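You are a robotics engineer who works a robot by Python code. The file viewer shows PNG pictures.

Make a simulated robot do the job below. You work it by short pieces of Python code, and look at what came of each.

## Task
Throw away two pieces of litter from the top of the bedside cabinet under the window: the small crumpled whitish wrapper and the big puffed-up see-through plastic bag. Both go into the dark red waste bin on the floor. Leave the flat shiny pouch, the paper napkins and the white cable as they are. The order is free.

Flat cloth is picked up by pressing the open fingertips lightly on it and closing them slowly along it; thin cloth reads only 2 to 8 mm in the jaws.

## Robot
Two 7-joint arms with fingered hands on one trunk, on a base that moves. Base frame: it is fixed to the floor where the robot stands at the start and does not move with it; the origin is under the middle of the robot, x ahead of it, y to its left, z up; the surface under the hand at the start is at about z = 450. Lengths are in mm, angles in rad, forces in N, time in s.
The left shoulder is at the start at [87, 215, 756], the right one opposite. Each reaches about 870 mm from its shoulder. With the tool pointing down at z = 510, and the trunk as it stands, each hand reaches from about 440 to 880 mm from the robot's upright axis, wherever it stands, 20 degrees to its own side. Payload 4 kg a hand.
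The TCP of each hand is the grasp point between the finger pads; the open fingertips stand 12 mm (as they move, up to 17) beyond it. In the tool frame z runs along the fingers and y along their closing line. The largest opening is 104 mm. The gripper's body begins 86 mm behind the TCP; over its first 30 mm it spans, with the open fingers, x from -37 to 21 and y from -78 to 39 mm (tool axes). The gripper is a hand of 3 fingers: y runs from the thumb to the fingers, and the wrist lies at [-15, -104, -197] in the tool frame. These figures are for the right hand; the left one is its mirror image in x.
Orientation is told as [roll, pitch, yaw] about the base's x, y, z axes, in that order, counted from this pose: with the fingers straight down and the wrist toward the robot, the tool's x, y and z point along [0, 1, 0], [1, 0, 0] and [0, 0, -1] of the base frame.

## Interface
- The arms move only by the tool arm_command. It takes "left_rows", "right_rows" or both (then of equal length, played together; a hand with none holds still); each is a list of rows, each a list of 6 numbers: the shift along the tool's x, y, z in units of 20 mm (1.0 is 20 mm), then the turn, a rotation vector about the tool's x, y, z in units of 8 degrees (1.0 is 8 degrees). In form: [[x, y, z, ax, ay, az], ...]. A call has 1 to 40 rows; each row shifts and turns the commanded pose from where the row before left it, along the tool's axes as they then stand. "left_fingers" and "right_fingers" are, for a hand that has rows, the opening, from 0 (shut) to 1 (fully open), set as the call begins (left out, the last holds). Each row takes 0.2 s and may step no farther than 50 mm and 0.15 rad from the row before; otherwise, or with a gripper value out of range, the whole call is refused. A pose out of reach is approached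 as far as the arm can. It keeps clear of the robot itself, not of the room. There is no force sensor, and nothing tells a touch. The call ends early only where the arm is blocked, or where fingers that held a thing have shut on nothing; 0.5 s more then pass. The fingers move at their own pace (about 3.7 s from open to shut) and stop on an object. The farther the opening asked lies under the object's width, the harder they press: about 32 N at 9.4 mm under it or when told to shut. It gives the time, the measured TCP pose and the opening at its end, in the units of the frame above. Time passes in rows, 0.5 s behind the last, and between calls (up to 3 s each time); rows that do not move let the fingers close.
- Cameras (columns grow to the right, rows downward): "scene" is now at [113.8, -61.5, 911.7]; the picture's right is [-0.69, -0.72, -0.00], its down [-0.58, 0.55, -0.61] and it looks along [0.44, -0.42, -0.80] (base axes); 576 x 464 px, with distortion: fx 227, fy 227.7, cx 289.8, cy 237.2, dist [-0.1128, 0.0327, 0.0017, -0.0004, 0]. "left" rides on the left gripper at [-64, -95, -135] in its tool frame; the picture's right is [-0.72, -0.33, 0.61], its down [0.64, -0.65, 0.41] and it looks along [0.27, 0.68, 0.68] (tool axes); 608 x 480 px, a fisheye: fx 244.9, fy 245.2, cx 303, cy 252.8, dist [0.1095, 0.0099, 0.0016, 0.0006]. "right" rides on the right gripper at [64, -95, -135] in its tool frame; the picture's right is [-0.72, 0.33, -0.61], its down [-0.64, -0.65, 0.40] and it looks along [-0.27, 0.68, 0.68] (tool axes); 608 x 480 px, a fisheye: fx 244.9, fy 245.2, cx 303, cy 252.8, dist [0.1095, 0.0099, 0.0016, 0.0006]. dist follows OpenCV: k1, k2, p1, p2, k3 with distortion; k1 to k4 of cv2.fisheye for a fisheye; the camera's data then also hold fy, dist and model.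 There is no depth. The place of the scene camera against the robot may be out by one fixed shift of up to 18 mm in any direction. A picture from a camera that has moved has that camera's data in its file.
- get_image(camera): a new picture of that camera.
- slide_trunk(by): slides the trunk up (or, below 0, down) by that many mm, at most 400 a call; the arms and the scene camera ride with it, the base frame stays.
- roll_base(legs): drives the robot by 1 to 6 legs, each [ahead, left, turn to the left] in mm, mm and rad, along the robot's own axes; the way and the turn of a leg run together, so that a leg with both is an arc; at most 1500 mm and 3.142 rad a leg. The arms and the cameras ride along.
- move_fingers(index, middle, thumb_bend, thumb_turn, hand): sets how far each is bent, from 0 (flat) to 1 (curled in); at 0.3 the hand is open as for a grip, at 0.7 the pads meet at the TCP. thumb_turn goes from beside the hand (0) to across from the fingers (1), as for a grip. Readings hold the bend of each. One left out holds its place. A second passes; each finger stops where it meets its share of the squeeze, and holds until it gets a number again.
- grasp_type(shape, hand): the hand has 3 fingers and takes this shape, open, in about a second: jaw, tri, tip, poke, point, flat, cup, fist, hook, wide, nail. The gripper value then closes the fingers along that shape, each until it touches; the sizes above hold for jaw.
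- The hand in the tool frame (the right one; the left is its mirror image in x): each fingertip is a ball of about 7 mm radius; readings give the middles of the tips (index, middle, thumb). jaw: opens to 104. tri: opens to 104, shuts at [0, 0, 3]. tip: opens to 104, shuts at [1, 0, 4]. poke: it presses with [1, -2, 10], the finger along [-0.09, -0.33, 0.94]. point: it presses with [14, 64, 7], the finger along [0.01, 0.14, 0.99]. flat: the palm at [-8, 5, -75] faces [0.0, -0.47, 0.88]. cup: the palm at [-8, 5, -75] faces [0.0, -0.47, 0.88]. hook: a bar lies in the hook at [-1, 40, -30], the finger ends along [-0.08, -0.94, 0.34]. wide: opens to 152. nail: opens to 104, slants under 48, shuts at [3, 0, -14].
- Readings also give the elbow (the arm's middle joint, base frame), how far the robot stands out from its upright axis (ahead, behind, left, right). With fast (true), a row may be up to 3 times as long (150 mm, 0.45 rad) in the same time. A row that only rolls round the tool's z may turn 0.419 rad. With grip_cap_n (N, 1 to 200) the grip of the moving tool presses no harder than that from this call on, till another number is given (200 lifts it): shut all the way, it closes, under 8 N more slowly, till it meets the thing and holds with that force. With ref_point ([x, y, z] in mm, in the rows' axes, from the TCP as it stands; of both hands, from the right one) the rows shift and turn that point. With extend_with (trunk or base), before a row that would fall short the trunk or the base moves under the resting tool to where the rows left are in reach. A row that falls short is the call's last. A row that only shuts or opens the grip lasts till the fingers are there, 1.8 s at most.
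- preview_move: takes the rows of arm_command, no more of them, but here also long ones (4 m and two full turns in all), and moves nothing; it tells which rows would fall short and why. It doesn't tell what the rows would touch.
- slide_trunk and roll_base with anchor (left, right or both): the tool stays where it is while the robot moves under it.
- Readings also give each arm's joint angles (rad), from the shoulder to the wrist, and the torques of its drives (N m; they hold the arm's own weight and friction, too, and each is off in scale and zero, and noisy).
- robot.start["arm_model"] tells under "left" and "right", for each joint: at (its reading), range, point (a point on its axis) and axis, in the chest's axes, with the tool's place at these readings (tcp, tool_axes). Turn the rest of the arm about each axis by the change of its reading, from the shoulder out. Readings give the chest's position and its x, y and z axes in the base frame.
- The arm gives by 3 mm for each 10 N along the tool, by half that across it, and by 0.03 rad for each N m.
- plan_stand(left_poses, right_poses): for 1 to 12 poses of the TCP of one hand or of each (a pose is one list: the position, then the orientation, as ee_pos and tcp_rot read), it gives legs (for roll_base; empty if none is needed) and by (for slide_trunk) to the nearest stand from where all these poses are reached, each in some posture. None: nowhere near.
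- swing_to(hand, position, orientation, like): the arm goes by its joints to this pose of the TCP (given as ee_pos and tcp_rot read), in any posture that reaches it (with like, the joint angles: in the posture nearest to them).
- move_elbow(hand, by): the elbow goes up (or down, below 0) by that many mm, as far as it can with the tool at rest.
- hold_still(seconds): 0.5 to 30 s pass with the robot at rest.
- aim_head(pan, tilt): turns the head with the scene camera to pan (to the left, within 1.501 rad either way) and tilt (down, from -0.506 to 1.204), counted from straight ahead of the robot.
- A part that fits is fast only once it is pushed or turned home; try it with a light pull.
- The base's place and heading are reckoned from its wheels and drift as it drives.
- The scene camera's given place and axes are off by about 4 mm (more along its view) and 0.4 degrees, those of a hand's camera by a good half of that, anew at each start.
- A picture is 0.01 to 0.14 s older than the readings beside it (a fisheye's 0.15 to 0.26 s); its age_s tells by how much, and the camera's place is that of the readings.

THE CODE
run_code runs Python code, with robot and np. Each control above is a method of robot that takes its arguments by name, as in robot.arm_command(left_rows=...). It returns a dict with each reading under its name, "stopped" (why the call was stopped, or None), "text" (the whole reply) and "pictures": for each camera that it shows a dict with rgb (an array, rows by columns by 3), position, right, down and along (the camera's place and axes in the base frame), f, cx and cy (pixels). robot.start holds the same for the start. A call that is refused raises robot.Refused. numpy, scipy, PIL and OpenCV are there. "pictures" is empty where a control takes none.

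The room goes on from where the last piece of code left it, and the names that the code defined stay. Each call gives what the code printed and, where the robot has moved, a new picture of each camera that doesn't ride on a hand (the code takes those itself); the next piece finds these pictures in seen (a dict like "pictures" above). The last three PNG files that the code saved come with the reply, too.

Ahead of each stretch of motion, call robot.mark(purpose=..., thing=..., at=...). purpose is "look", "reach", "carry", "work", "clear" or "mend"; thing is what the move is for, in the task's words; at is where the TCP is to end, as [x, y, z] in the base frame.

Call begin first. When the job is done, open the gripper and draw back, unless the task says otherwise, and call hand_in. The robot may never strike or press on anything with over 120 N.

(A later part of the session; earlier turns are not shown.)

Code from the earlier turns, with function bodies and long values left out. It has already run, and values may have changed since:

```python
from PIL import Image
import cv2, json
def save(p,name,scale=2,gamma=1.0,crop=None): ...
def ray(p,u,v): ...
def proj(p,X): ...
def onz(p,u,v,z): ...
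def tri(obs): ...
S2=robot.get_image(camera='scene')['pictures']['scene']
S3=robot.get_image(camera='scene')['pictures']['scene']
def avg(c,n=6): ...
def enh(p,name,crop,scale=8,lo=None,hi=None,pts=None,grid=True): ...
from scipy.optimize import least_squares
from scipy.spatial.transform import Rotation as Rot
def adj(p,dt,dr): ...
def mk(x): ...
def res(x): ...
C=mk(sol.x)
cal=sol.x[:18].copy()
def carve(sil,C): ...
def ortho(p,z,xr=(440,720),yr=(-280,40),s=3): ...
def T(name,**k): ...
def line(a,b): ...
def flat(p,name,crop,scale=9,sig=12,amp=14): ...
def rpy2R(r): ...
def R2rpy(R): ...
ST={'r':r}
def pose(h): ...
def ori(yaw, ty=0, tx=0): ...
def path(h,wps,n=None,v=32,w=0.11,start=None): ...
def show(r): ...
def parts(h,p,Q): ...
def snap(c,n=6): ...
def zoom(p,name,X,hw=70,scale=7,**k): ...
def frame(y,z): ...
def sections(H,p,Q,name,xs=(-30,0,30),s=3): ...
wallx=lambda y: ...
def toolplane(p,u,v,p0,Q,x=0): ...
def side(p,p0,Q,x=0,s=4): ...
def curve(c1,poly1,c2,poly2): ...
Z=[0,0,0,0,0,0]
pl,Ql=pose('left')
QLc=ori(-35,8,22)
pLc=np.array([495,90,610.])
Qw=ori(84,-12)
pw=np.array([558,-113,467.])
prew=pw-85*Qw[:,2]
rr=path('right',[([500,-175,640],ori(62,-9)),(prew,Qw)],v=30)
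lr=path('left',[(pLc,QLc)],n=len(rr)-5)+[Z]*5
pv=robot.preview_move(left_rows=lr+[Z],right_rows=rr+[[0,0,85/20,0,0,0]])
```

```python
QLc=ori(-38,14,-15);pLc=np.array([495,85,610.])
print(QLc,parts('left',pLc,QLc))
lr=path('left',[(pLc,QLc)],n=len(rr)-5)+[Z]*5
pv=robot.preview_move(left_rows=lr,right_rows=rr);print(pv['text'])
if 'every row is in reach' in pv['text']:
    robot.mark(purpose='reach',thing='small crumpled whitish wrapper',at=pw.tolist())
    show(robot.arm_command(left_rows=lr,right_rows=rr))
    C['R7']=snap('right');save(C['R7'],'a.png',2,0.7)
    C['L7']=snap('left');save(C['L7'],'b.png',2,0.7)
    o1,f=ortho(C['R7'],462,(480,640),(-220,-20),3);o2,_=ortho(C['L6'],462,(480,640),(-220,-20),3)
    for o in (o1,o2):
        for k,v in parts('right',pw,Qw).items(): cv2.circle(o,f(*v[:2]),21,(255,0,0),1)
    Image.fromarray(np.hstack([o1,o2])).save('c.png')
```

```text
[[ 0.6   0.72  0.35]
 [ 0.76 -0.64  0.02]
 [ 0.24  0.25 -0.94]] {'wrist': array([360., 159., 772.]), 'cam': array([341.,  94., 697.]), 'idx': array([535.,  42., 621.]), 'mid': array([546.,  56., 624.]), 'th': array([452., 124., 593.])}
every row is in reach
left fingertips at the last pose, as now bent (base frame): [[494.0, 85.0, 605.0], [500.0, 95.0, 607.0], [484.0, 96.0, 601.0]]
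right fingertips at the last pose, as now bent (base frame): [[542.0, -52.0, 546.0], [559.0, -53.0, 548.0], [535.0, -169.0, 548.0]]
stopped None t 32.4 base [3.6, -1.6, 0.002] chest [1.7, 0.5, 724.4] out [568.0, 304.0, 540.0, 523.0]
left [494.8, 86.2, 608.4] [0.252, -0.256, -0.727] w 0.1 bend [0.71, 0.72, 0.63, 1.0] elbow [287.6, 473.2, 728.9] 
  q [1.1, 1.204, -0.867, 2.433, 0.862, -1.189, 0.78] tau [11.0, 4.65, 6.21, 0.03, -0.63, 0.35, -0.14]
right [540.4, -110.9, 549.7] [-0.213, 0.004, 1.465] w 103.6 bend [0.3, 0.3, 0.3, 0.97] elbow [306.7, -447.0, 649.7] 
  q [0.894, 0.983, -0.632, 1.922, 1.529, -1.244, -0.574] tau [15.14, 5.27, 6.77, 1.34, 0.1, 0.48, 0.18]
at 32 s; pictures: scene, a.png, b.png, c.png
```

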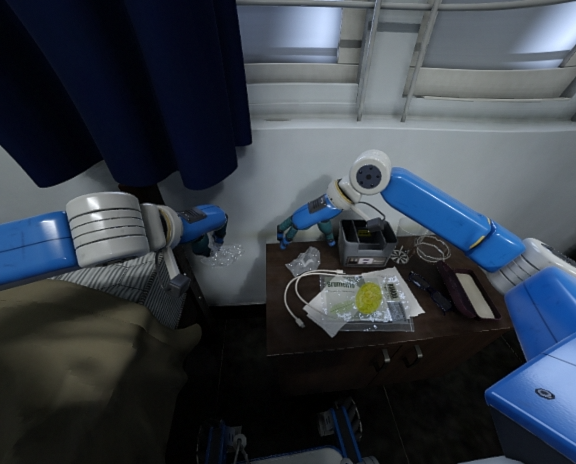

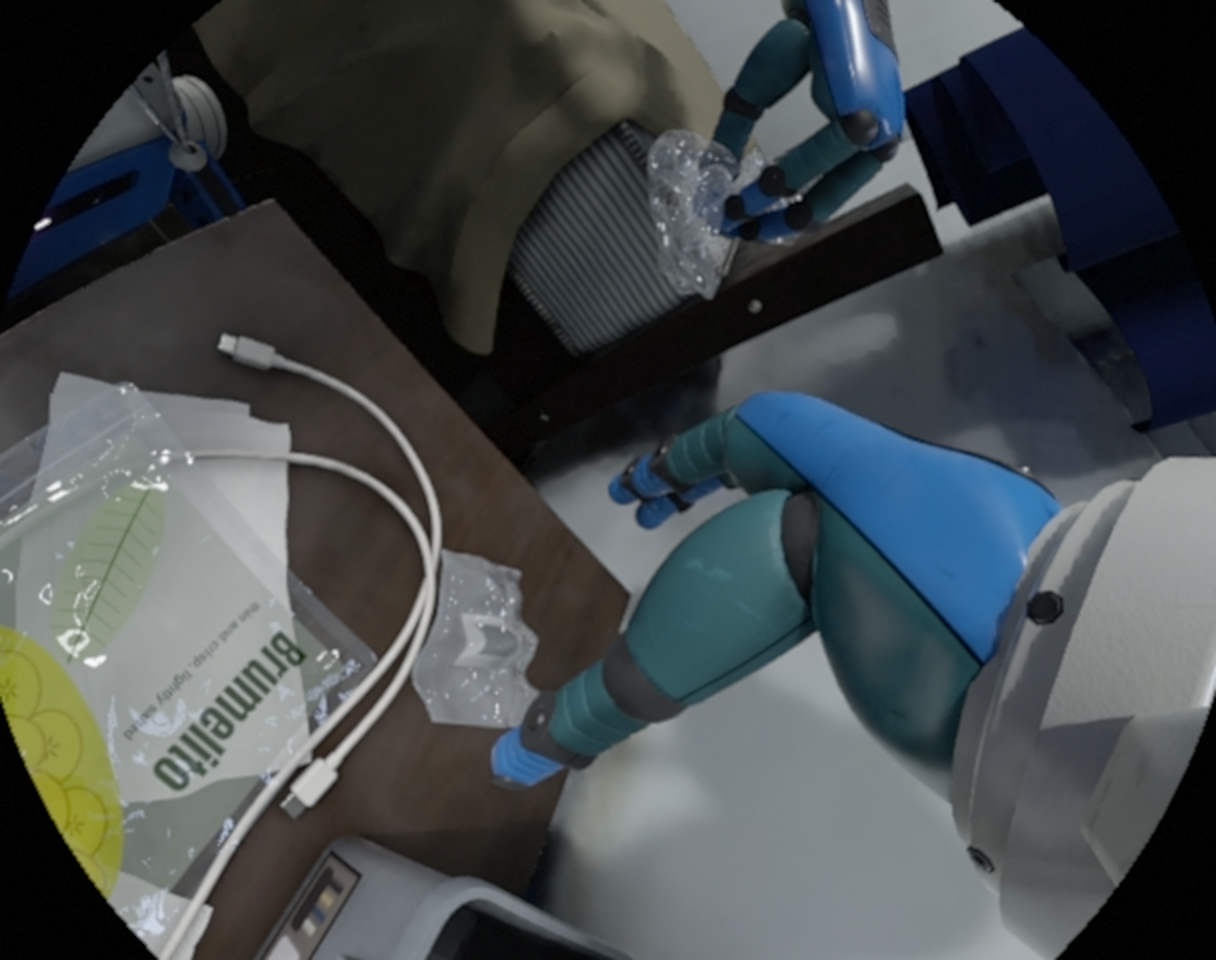

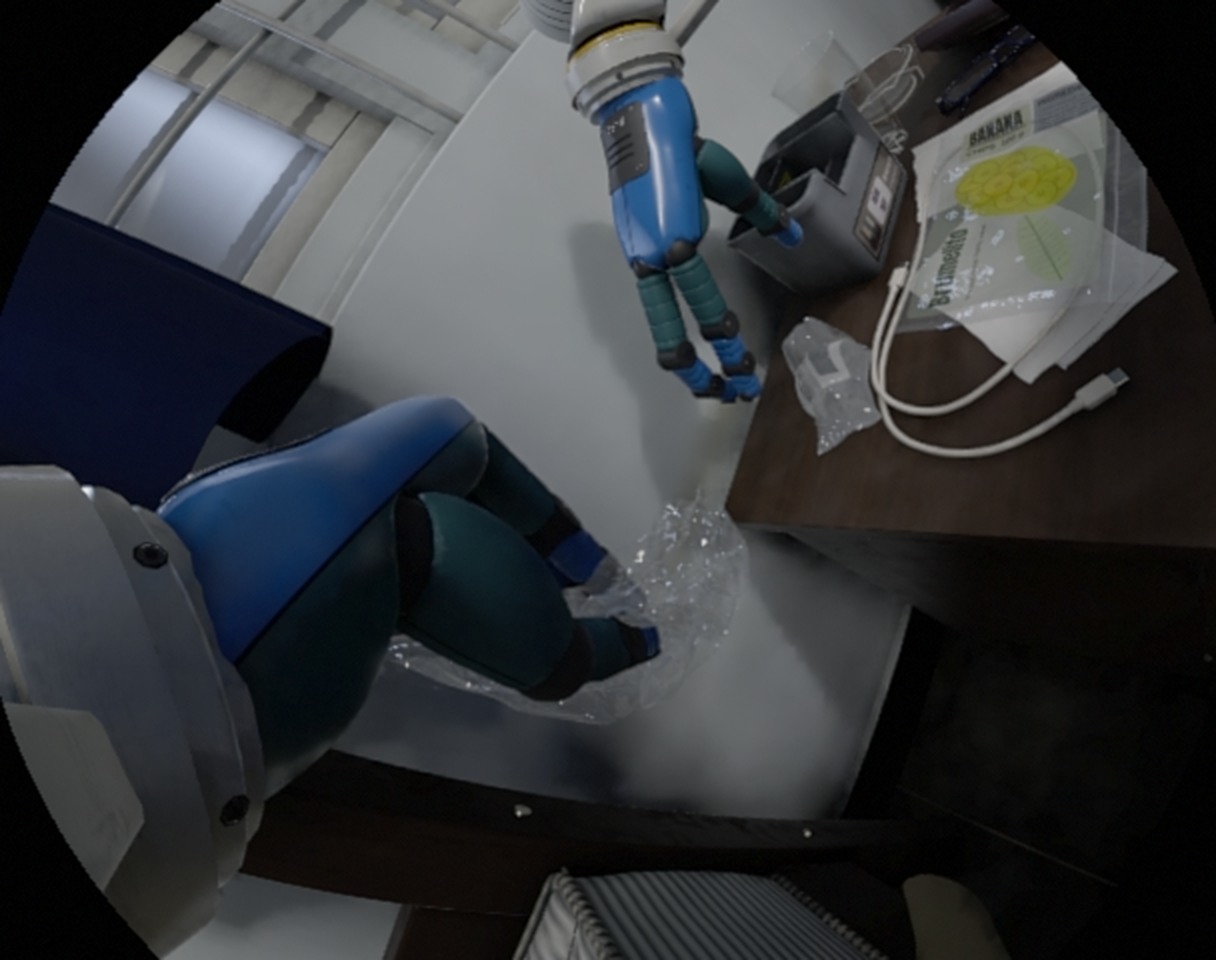

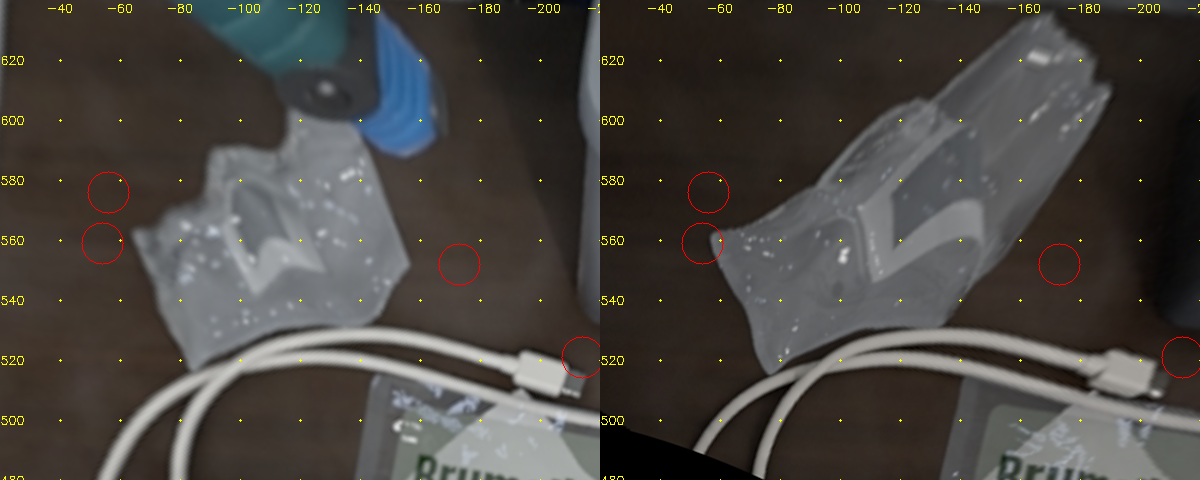

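```python
Qw=ori(96,-10);pw=np.array([559,-111,469.5])
print(parts('right',pw,Qw))
show(robot.arm_command(right_rows=path('right',[(pw,Qw)],v=20)))
C['R8']=snap('right');save(C['R8'],'a.png',2,0.7)
C['L8']=snap('left');save(C['L8'],'b.png',2,0.7)
if ST['r']['stopped'] is None and np.linalg.norm(pose('right')[0]-pw)<5:
    show(robot.arm_command(right_rows=[Z]*2,right_fingers=0.0,grip_cap_n=12))
    print(ST['r']['right_fingertips'])
    C['R9']=snap('right');save(C['R9'],'c.png',2,0.7)
```

```text
{'wrist': array([ 551., -216.,  666.]), 'cam': array([ 483., -215.,  591.]), 'idx': array([547., -53., 466.]), 'mid': array([564., -51., 467.]), 'th': array([ 566., -171.,  468.])}
stopped None t 34.2 base [3.6, -1.6, 0.002] chest [1.8, 0.6, 724.4] out [608.0, 304.0, 541.0, 502.0]
left [494.9, 86.2, 608.4] [0.252, -0.256, -0.727] w 0.1 bend [0.71, 0.72, 0.63, 1.0] elbow [287.6, 473.2, 728.9] 
  q [1.1, 1.204, -0.867, 2.433, 0.862, -1.189, 0.78] tau [10.99, 4.62, 6.28, -0.06, -0.61, 0.33, -0.12]
right [560.1, -110.7, 469.5] [-0.176, -0.003, 1.68] w 103.6 bend [0.3, 0.3, 0.3, 0.97] elbow [309.7, -422.4, 613.2] 
  q [0.834, 0.866, -0.698, 1.696, 1.602, -1.248, -0.967] tau [15.04, 6.12, 7.04, 2.6, 0.23, 0.52, 0.19]
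stopped None t 39.0 base [3.6, -1.6, 0.002] chest [1.7, 0.5, 724.4] out [608.0, 304.0, 541.0, 502.0]
left [494.8, 86.2, 608.4] [0.252, -0.256, -0.727] w 0.1 bend [0.71, 0.72, 0.63, 1.0] elbow [287.6, 473.2, 728.9] 
  q [1.1, 1.204, -0.867, 2.433, 0.862, -1.189, 0.78] tau [11.02, 4.63, 6.33, -0.07, -0.67, 0.34, -0.12]
right [560.1, -110.8, 469.9] [-0.176, -0.002, 1.678] w 0.0 bend [0.7, 0.72, 0.7, 1.0] elbow [309.7, -422.4, 613.2] 
  q [0.834, 0.866, -0.698, 1.698, 1.6, -1.248, -0.965] tau [15.45, 5.84, 6.98, 2.46, 0.34, 0.42, 0.14]
[[7.7, 2.5, 4.1], [-11.9, 0.2, 4.0], [-1.1, -7.2, 2.9]]
at 39 s; pictures: scene, a.png, b.png, c.png
```

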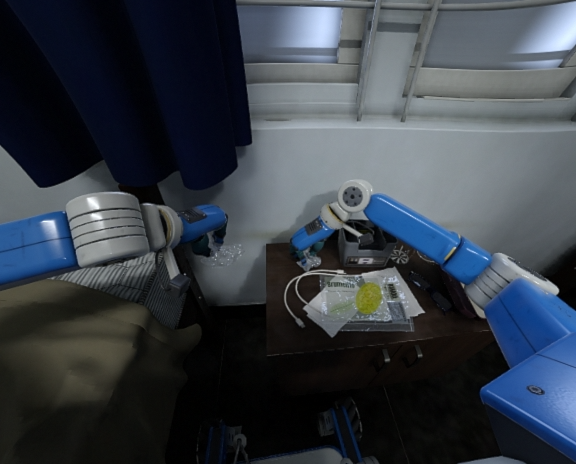

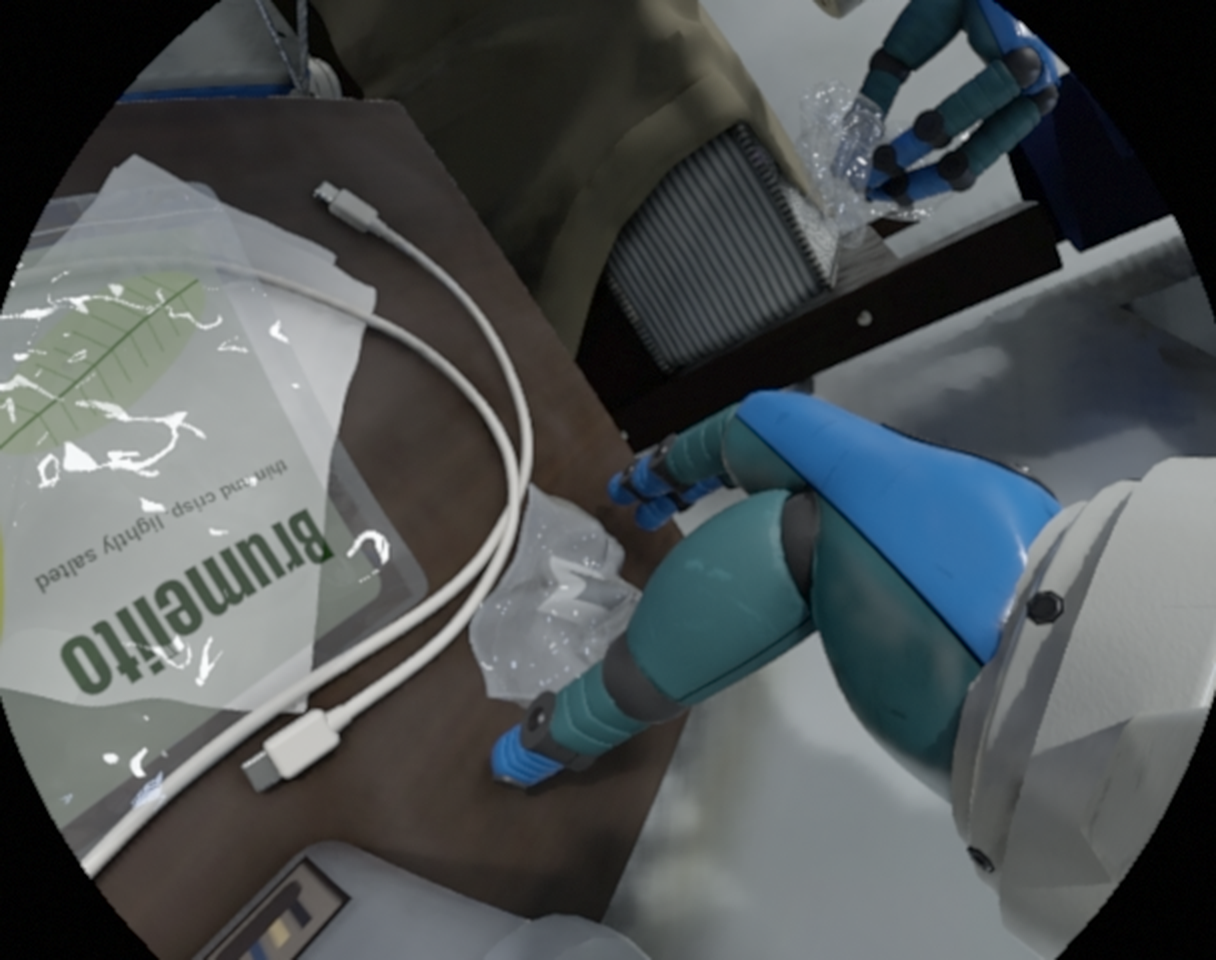

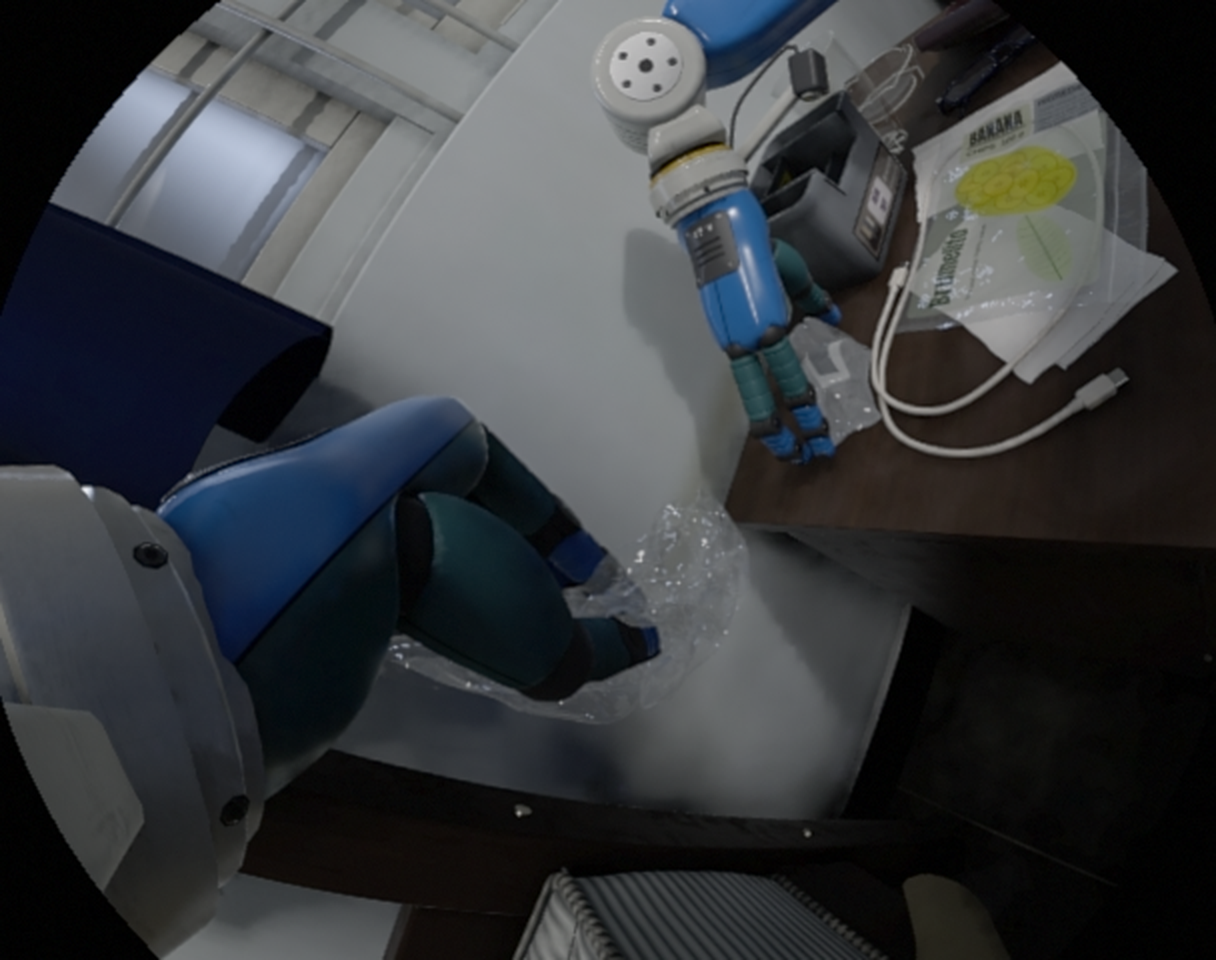

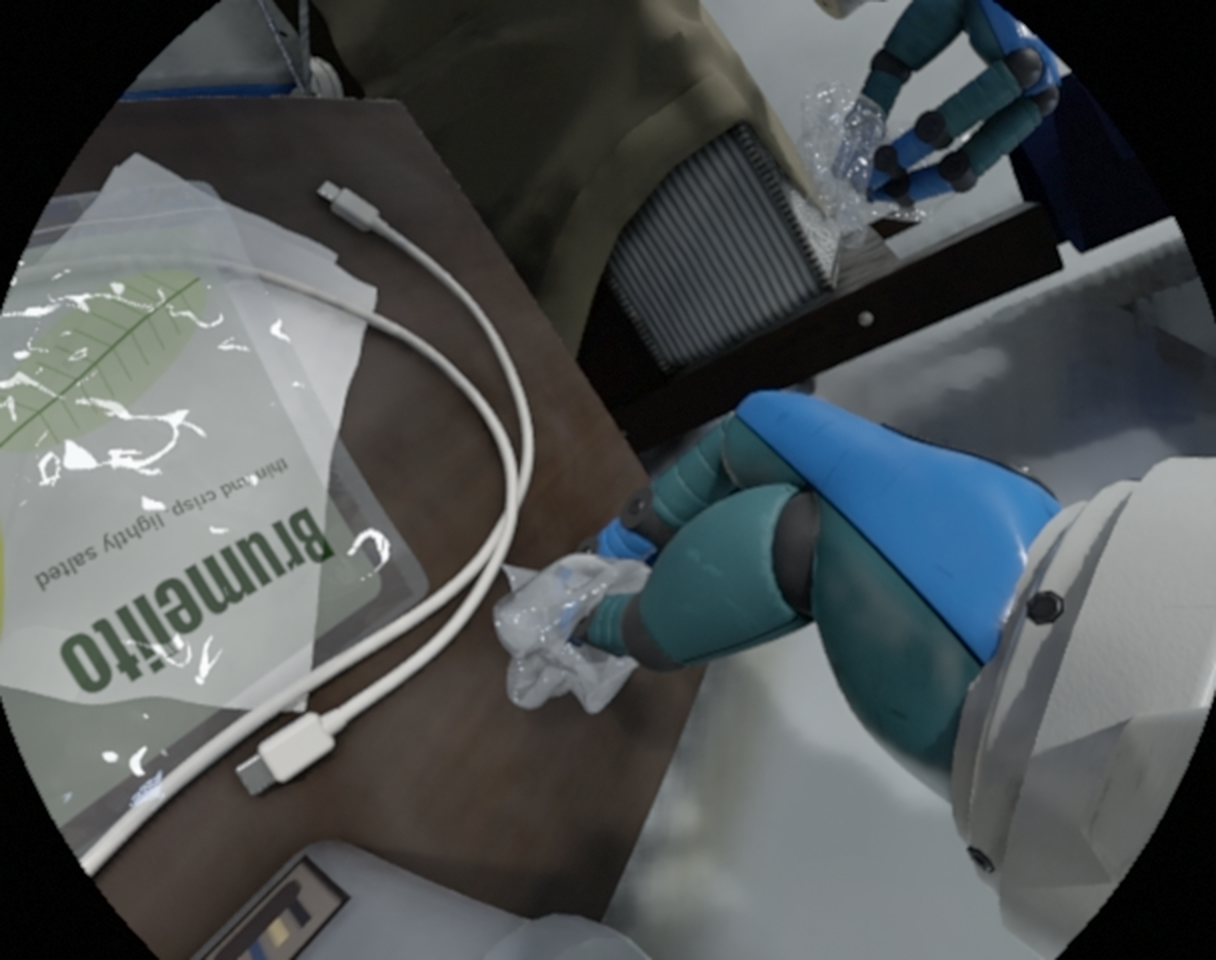

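```python
QRc=ori(55,-14,-12);pRc=np.array([500,-135,625.])
robot.mark(purpose='carry',thing='small crumpled whitish wrapper',at=pRc.tolist())
show(robot.arm_command(right_rows=path('right',[(pw+[0,0,65],Qw),(pRc,QRc)],v=25)))
C['R10']=snap('right');save(C['R10'],'a.png',2,0.7)
C['L10']=snap('left');save(C['L10'],'b.png',2,0.7)
S2c=adj(S2,cal[:3],cal[3:6]);S3c=adj(S3,cal[:3],cal[3:6])
print('left bed top edge',[onz(S2c,*uv,520) for uv in [(0,388),(150,388),(25,187),(390,182)]])
print('left bed hem',[onz(S2c,*uv,150) for uv in [(0,437),(110,430),(430,430)]])
print('right bed',[onz(S3c,*uv,0) for uv in [(550,285),(233,252),(575,440),(575,300)]])
```

```text
stopped None t 41.7 base [3.6, -1.6, 0.002] chest [1.6, 0.3, 724.7] out [532.0, 304.0, 540.0, 573.0]
left [494.9, 86.0, 608.4] [0.252, -0.256, -0.727] w 0.1 bend [0.71, 0.72, 0.63, 1.0] elbow [287.6, 473.2, 728.9] 
  q [1.098, 1.204, -0.867, 2.433, 0.86, -1.189, 0.78] tau [11.26, 4.22, 6.32, -0.06, -0.66, 0.35, -0.14]
right [499.1, -135.8, 625.9] [-0.243, -0.202, 1.009] w 0.0 bend [0.7, 0.72, 0.7, 1.0] elbow [244.8, -500.7, 686.8] 
  q [0.77, 1.23, -0.422, 2.295, 1.316, -1.107, 0.099] tau [11.95, 7.08, 6.73, -0.06, -0.23, 0.6, 0.13]
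left bed top edge [array([-425.32,  292.56,  520.  ]), array([-167.55,  275.1 ,  520.  ]), array([-1340.92,  1311.96,   520.  ]), array([ 667.9 , 1196.68,  520.  ])]
left bed hem [array([-724.38,  337.89,  150.  ]), array([-438.83,  318.23,  150.  ]), array([475.49, 257.89, 150.  ])]
right bed [array([-1461.57, -1082.54,     0.  ]), array([  521.07, -1249.59,     0.  ]), array([-865.94, -370.52,    0.  ]), array([-1492.16,  -975.42,     0.  ])]
at 42 s; pictures: scene, a.png, b.png
```

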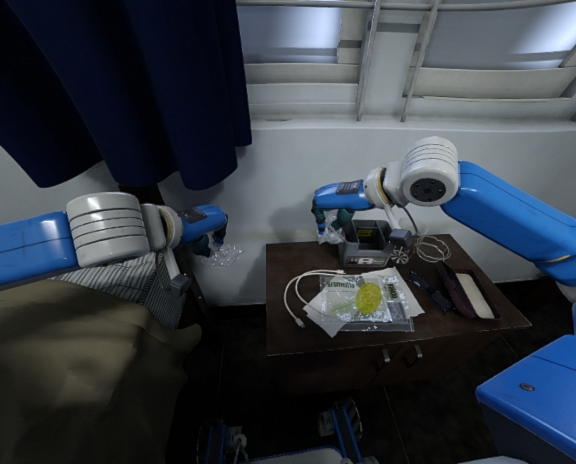

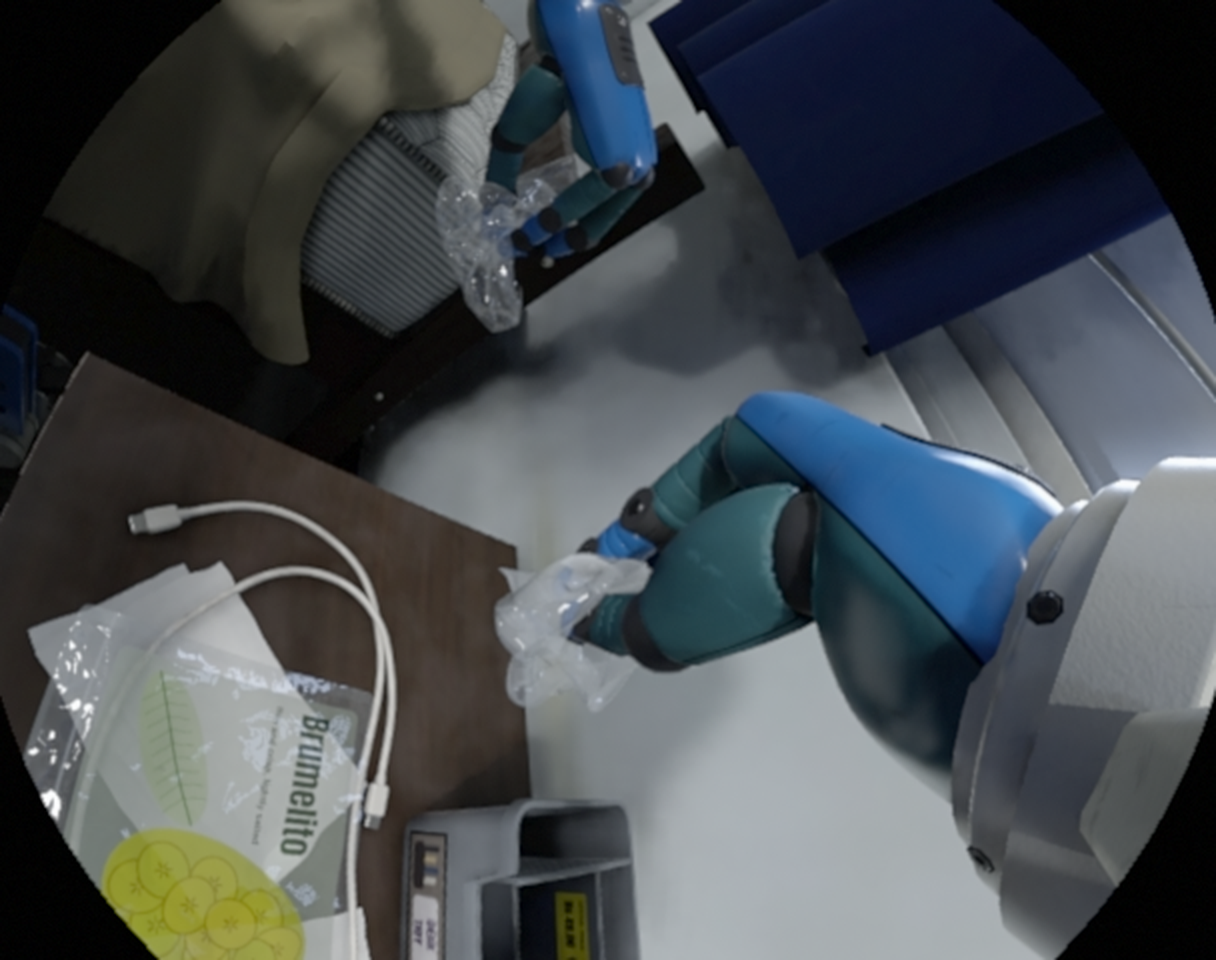

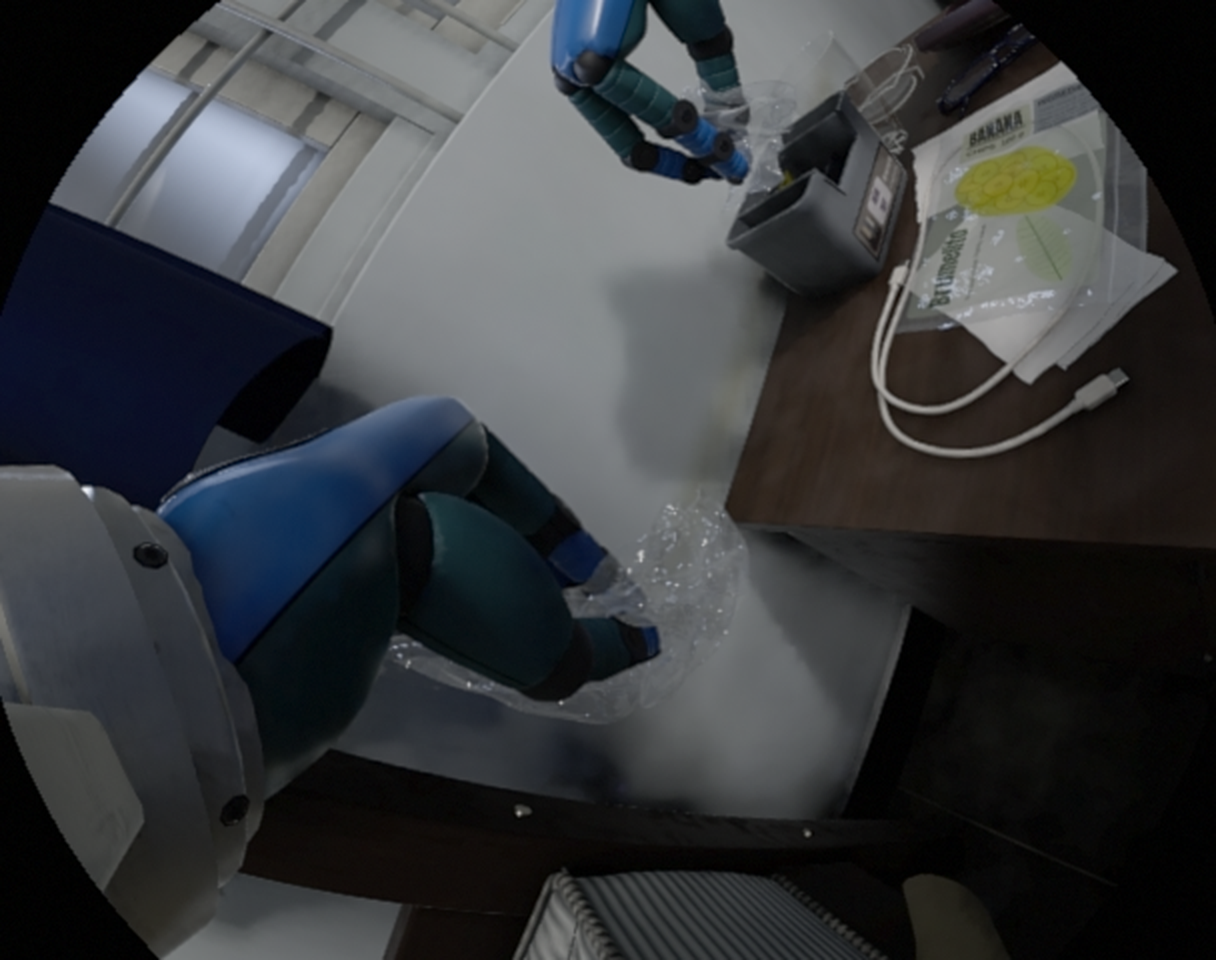

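```python
def bright(p,g=0.6): q=dict(p);q['rgb']=255*(p['rgb']/255.)**g;return q
o1,f=ortho(bright(S3c),0,(-1400,700),(-1400,500),0.3)
o2,_=ortho(bright(C['R1']),0,(-1400,700),(-1400,500),0.3)
o3,_=ortho(bright(S2c),0,(-1400,700),(-1400,500),0.3)
Image.fromarray(np.hstack([o1,o2,o3])).save('a.png')
```

```text
at 42 s; pictures: a.png
```

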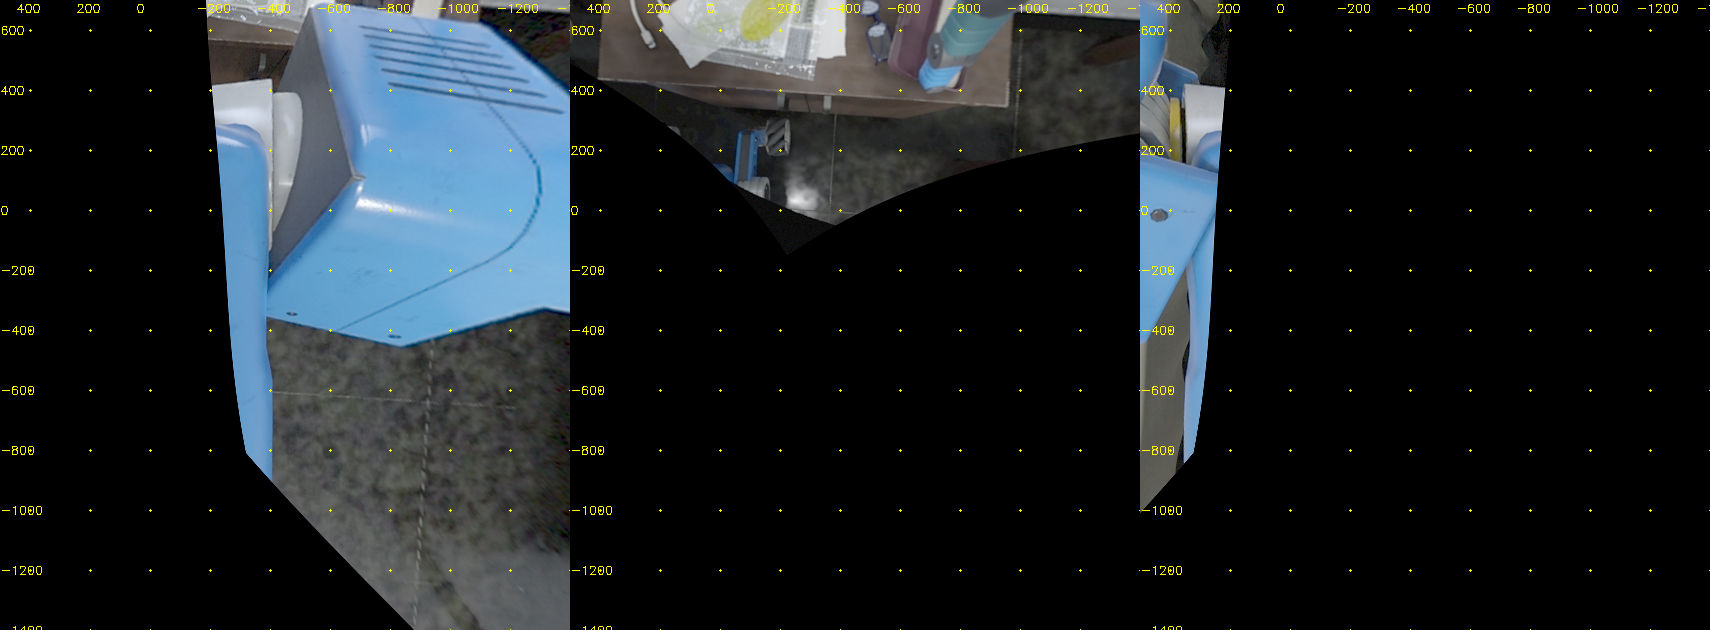

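```python
def leg(cur,tgt):
    th=tgt[2]-cur[2];D=np.array(tgt[:2],float)-cur[:2];a=-(cur[2]+th/2)
    b=np.array([[np.cos(a),-np.sin(a)],[np.sin(a),np.cos(a)]])@D/np.sinc(th/2/np.pi)
    return [float(b[0]),float(b[1]),float(th)]
def base():
    b=np.array(ST['r']['robot x, y, heading'],float)
    if b[2]>1.0: b[2]-=2*np.pi
    return b
def legs(ts):
    cur=base();out=[]
    for t in ts: out.append(leg(cur,t));cur=np.array(t,float)
    return out
def ride(X,t):
    b=base();Rz=Rot.from_euler('z',t[2]-b[2]).as_matrix();return (Rz@(np.array(X)-[b[0],b[1],0])+[t[0],t[1],0]).round().tolist()
ts=[(-90,-70,0.002),(-180,-230,-0.85)]
robot.mark(purpose='carry',thing='wrapper and plastic bag to the dark red waste bin',at=ride(pose('right')[0],ts[-1]))
robot.aim_head(pan=-1.5,tilt=0.45)
print(legs(ts))
show(robot.roll_base(legs=legs(ts)))
C['S11']=snap('scene');save(C['S11'],'a.png',2,0.55)
C['L11']=snap('left');save(C['L11'],'b.png',1.5,0.55)
C['R11']=snap('right');save(C['R11'],'c.png',1.5,0.55)
```

```text
[[-93.73661270886241, -68.21266332484558, 0.0], [-16.70574480342008, -188.50908727292287, -0.852]]
stopped None t 47.2 base [-181.2, -225.1, -0.858] chest [-184.4, -226.9, 723.7] out [532.0, 342.0, 540.0, 573.0]
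left [206.2, -542.2, 609.6] [0.253, -0.257, -1.582] w 0.0 bend [0.71, 0.72, 0.63, 1.0] elbow [362.2, -135.5, 731.1] 
  q [1.1, 1.206, -0.866, 2.435, 0.862, -1.189, 0.78] tau [11.49, 4.07, 6.0, -0.46, -0.76, 0.26, -0.09]
right [40.8, -691.8, 626.2] [-0.246, -0.199, 0.155] w 0.0 bend [0.7, 0.72, 0.7, 1.0] elbow [-400.8, -739.0, 681.5] 
  q [0.773, 1.227, -0.426, 2.295, 1.314, -1.108, 0.098] tau [11.11, 7.25, 6.59, -0.4, -0.14, 0.75, 0.1]
at 47 s; pictures: scene, a.png, b.png, c.png
```

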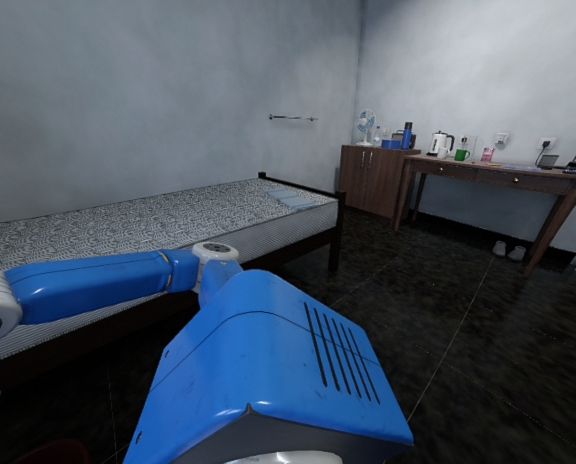

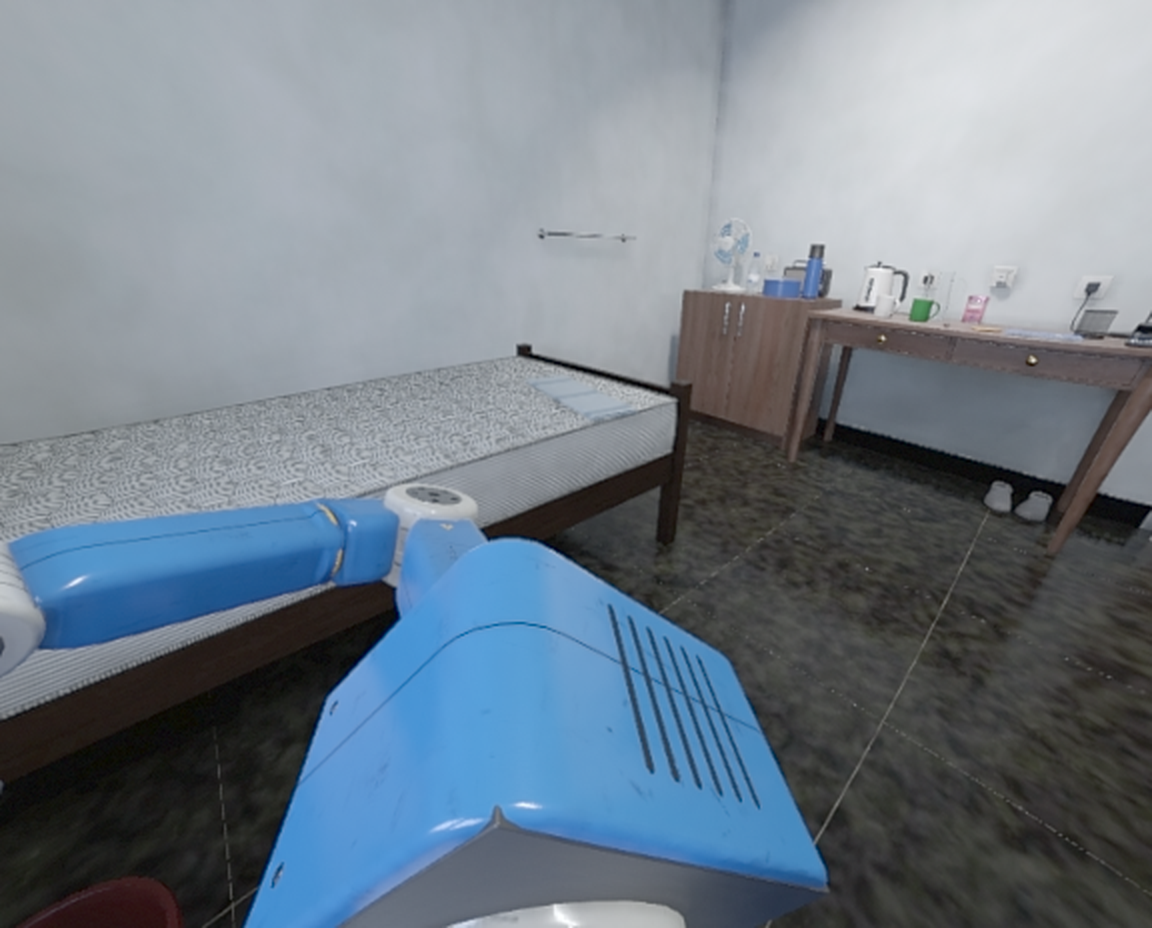

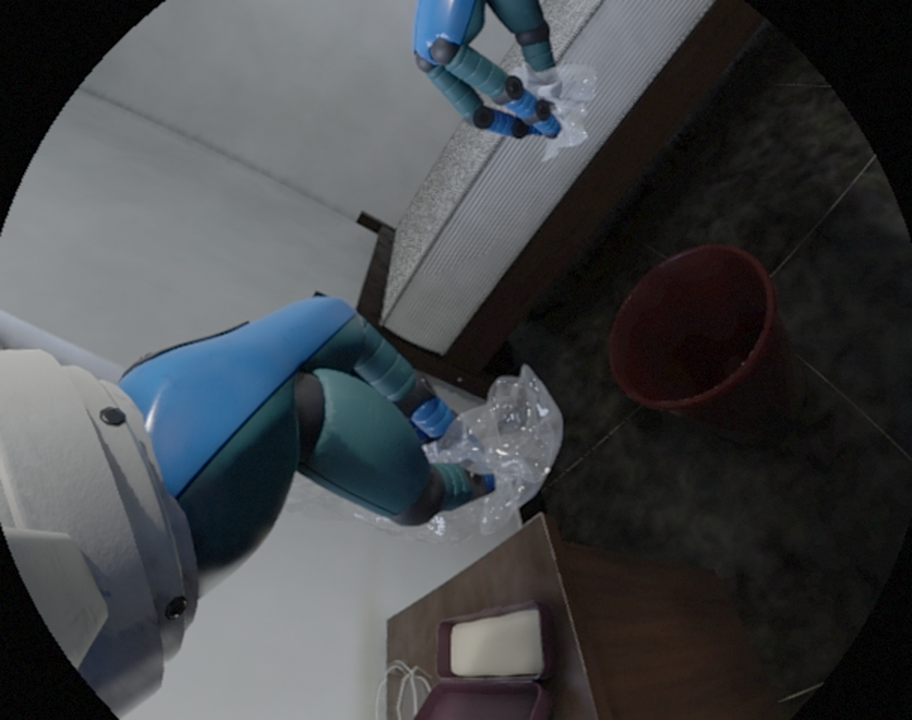

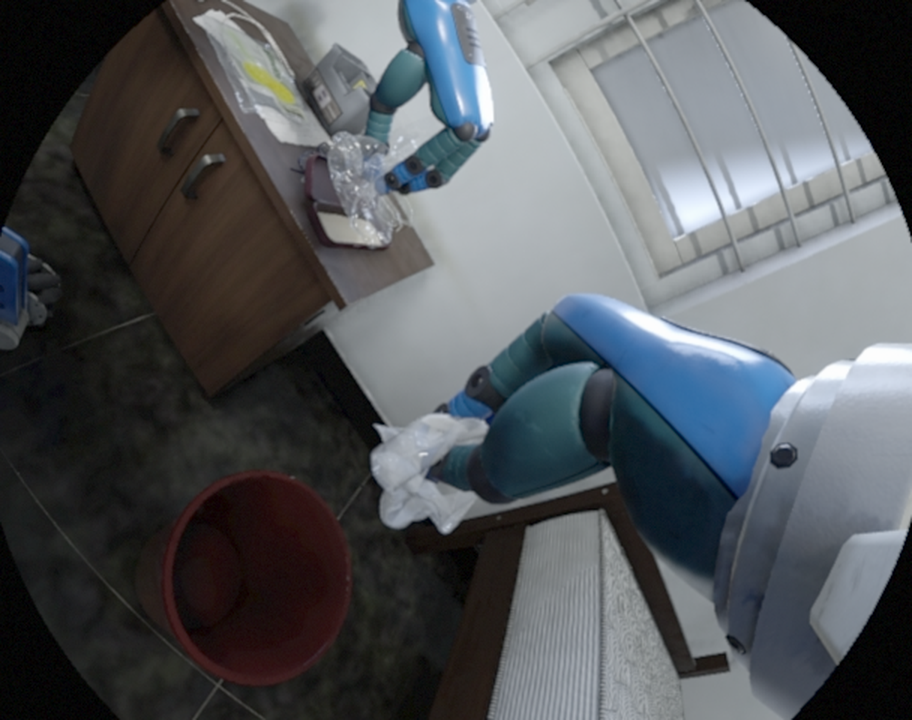

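```python
def rimfit(obs,x0=(20,-830,270,115)):
    def res(x):
        t=np.linspace(0,2*np.pi,1500);W=np.stack([x[0]+x[3]*np.cos(t),x[1]+x[3]*np.sin(t),0*t+x[2]],1);r=[]
        for c,pts in obs:
            uv=proj(C[c],W).astype(np.float32)
            r+=[cv2.pointPolygonTest(uv,(float(a),float(b)),True) for a,b in pts]
        return r
    s=least_squares(res,x0,diff_step=1e-3);print(s.x,np.round(s.fun,1));return s.x
oL=np.array([(715,244),(760,262),(778,305),(765,345),(735,385),(680,408),(635,402),(609,350),(622,305),(665,261)])/1.5
oR=np.array([(258,470),(310,488),(345,535),(352,580),(335,640),(265,686),(205,672),(170,630),(160,580),(175,527),(210,487)])/1.5
rim=rimfit([('L11',oL),('R11',oR)])
b=base();az=np.arctan2(rim[1]-b[1],rim[0]-b[0])-b[2];print(az,np.hypot(rim[1]-b[1],rim[0]-b[0]))
robot.mark(purpose='look',thing='dark red waste bin',at=pose('right')[0].tolist())
ST['r']=robot.aim_head(pan=float(az*0.8),tilt=0.85)
C['S12']=snap('scene');save(C['S12'],'a.png',2,0.55)
```

```text
[  77.29 -806.22  279.86  129.48] [-0.2  0.7 -0.7  1.  -0.5  0.5 -0.5 -0.1 -0.5  0.1 -0.3  0.  -0.5  0.
  0.3  1.  -0.3 -0.9 -0.8  0.6  0.8]
-0.2942681434768867 636.0161672680111
at 49 s; pictures: scene, a.png
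```

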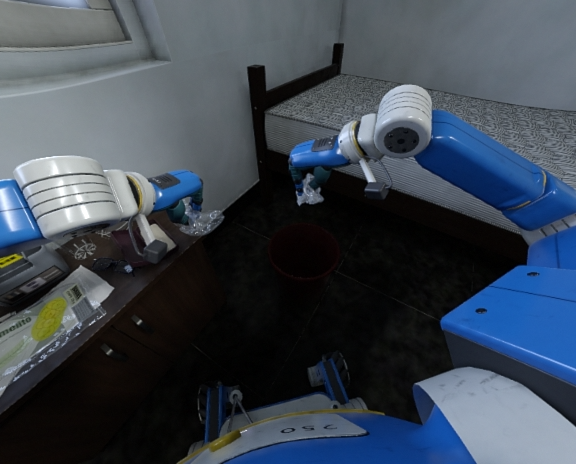

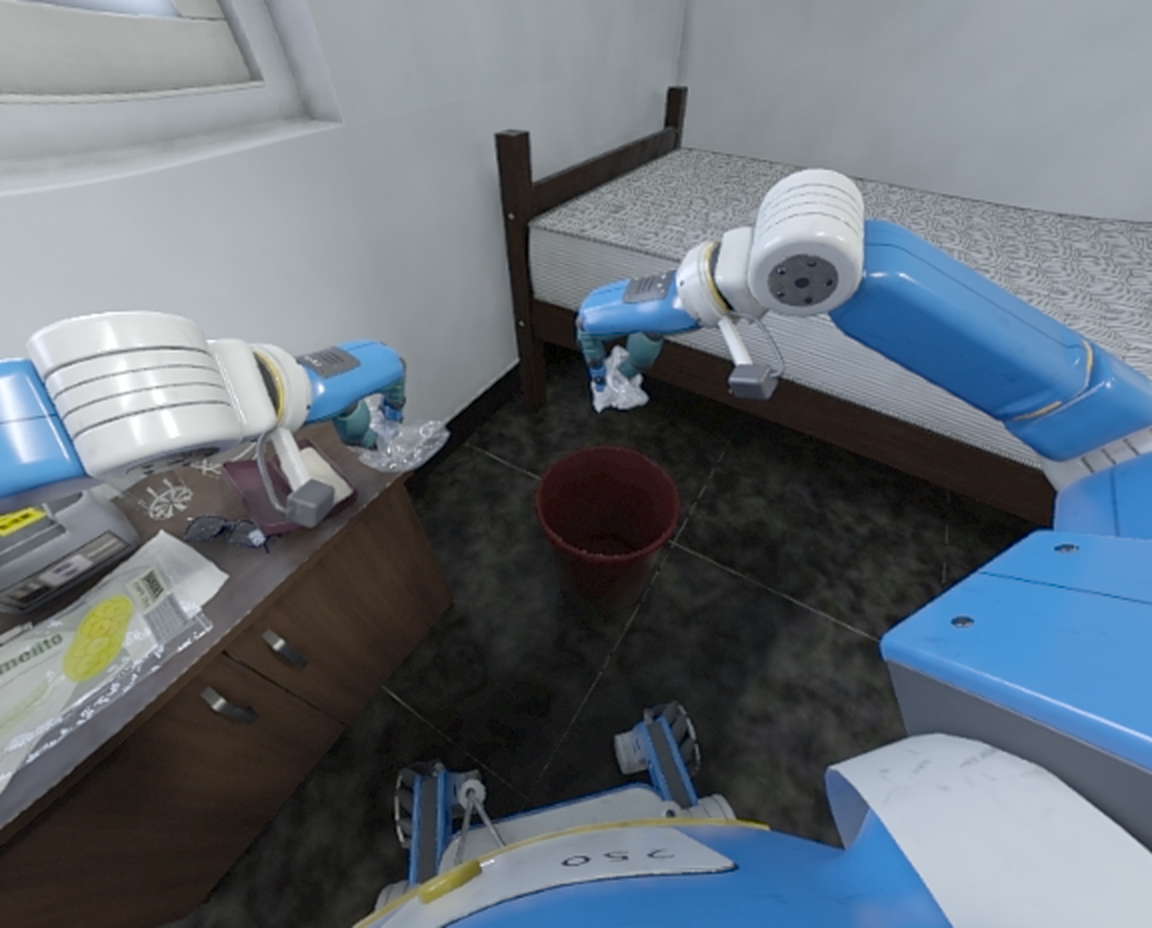

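```python
oS=np.array([(537,500),(560,459),(610,446),(660,464),(681,505),(662,545),(610,564),(560,545)])/2
rim=rimfit([('L11',oL),('R11',oR),('S12',oS)])
X=T('ear',L10=(193,325),R10=(288,80));print((X-[494.9,86,608.4])@rpy2R([0.252,-0.256,-0.727]))
X=T('tip2',L10=(351,243),R10=(255,163));print((X-[494.9,86,608.4])@rpy2R([0.252,-0.256,-0.727]))
Qd=ori(-12,-4,-4);pd=np.array([rim[0],rim[1],255.])
print(parts('right',pd,Qd))
rr=path('right',[(pd+[-4,12,130],Qd),(pd,Qd)],v=32)
pv=robot.preview_move(right_rows=rr);print(pv['text'])
if 'every row is in reach' in pv['text']:
    robot.mark(purpose='carry',thing='small crumpled whitish wrapper into the dark red waste bin',at=pd.tolist())
    show(robot.arm_command(right_rows=rr))
    C['R13']=snap('right');save(C['R13'],'a.png',1.5,0.55)
    C['L13']=snap('left');save(C['L13'],'b.png',1.5,0.55)
```

```text
[  77.13 -806.25  279.75  129.41] [-0.2  0.7 -0.6  1.  -0.6  0.5 -0.6 -0.2 -0.6  0.  -0.4 -0.1 -0.6 -0.
  0.3  1.  -0.3 -0.8 -0.7  0.6  0.7  1.   0.2  0.1 -0.2  0.2  0.  -1.
  0.4]
ear [494.2 126.1 672.1] [6.6 6.6]
[ 45.65 -10.16 -58.99]
tip2 [502.6  32.7 591.2] [5.4 5.4]
[-40.36  35.48  17.56]
{'wrist': array([ -38., -784.,  445.]), 'cam': array([ -10., -713.,  378.]), 'idx': array([ 136., -813.,  256.]), 'mid': array([ 133., -829.,  256.]), 'th': array([  19., -794.,  249.])}
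every row is in reach
right fingertips at the last pose, as now bent (base frame): [[82.0, -799.0, 250.0], [76.0, -818.0, 251.0], [73.0, -806.0, 251.0]]
stopped None t 52.5 base [-181.2, -225.1, -0.858] chest [-184.1, -226.8, 723.7] out [652.0, 342.0, 540.0, 491.0]
left [206.4, -541.9, 609.8] [0.253, -0.257, -1.582] w 0.0 bend [0.71, 0.72, 0.63, 1.0] elbow [362.2, -135.5, 731.1] 
  q [1.1, 1.204, -0.866, 2.435, 0.862, -1.189, 0.78] tau [10.68, 4.49, 6.62, 0.02, -0.68, 0.36, -0.11]
right [77.7, -805.5, 253.8] [-0.068, -0.074, -0.203] w 0.0 bend [0.7, 0.71, 0.7, 1.0] elbow [-333.3, -681.7, 525.8] 
  q [0.522, 0.749, -0.806, 1.449, 0.873, -0.651, -0.044] tau [13.27, 6.25, 6.24, 4.16, -0.07, 0.53, 0.21]
at 53 s; pictures: scene, a.png, b.png
```

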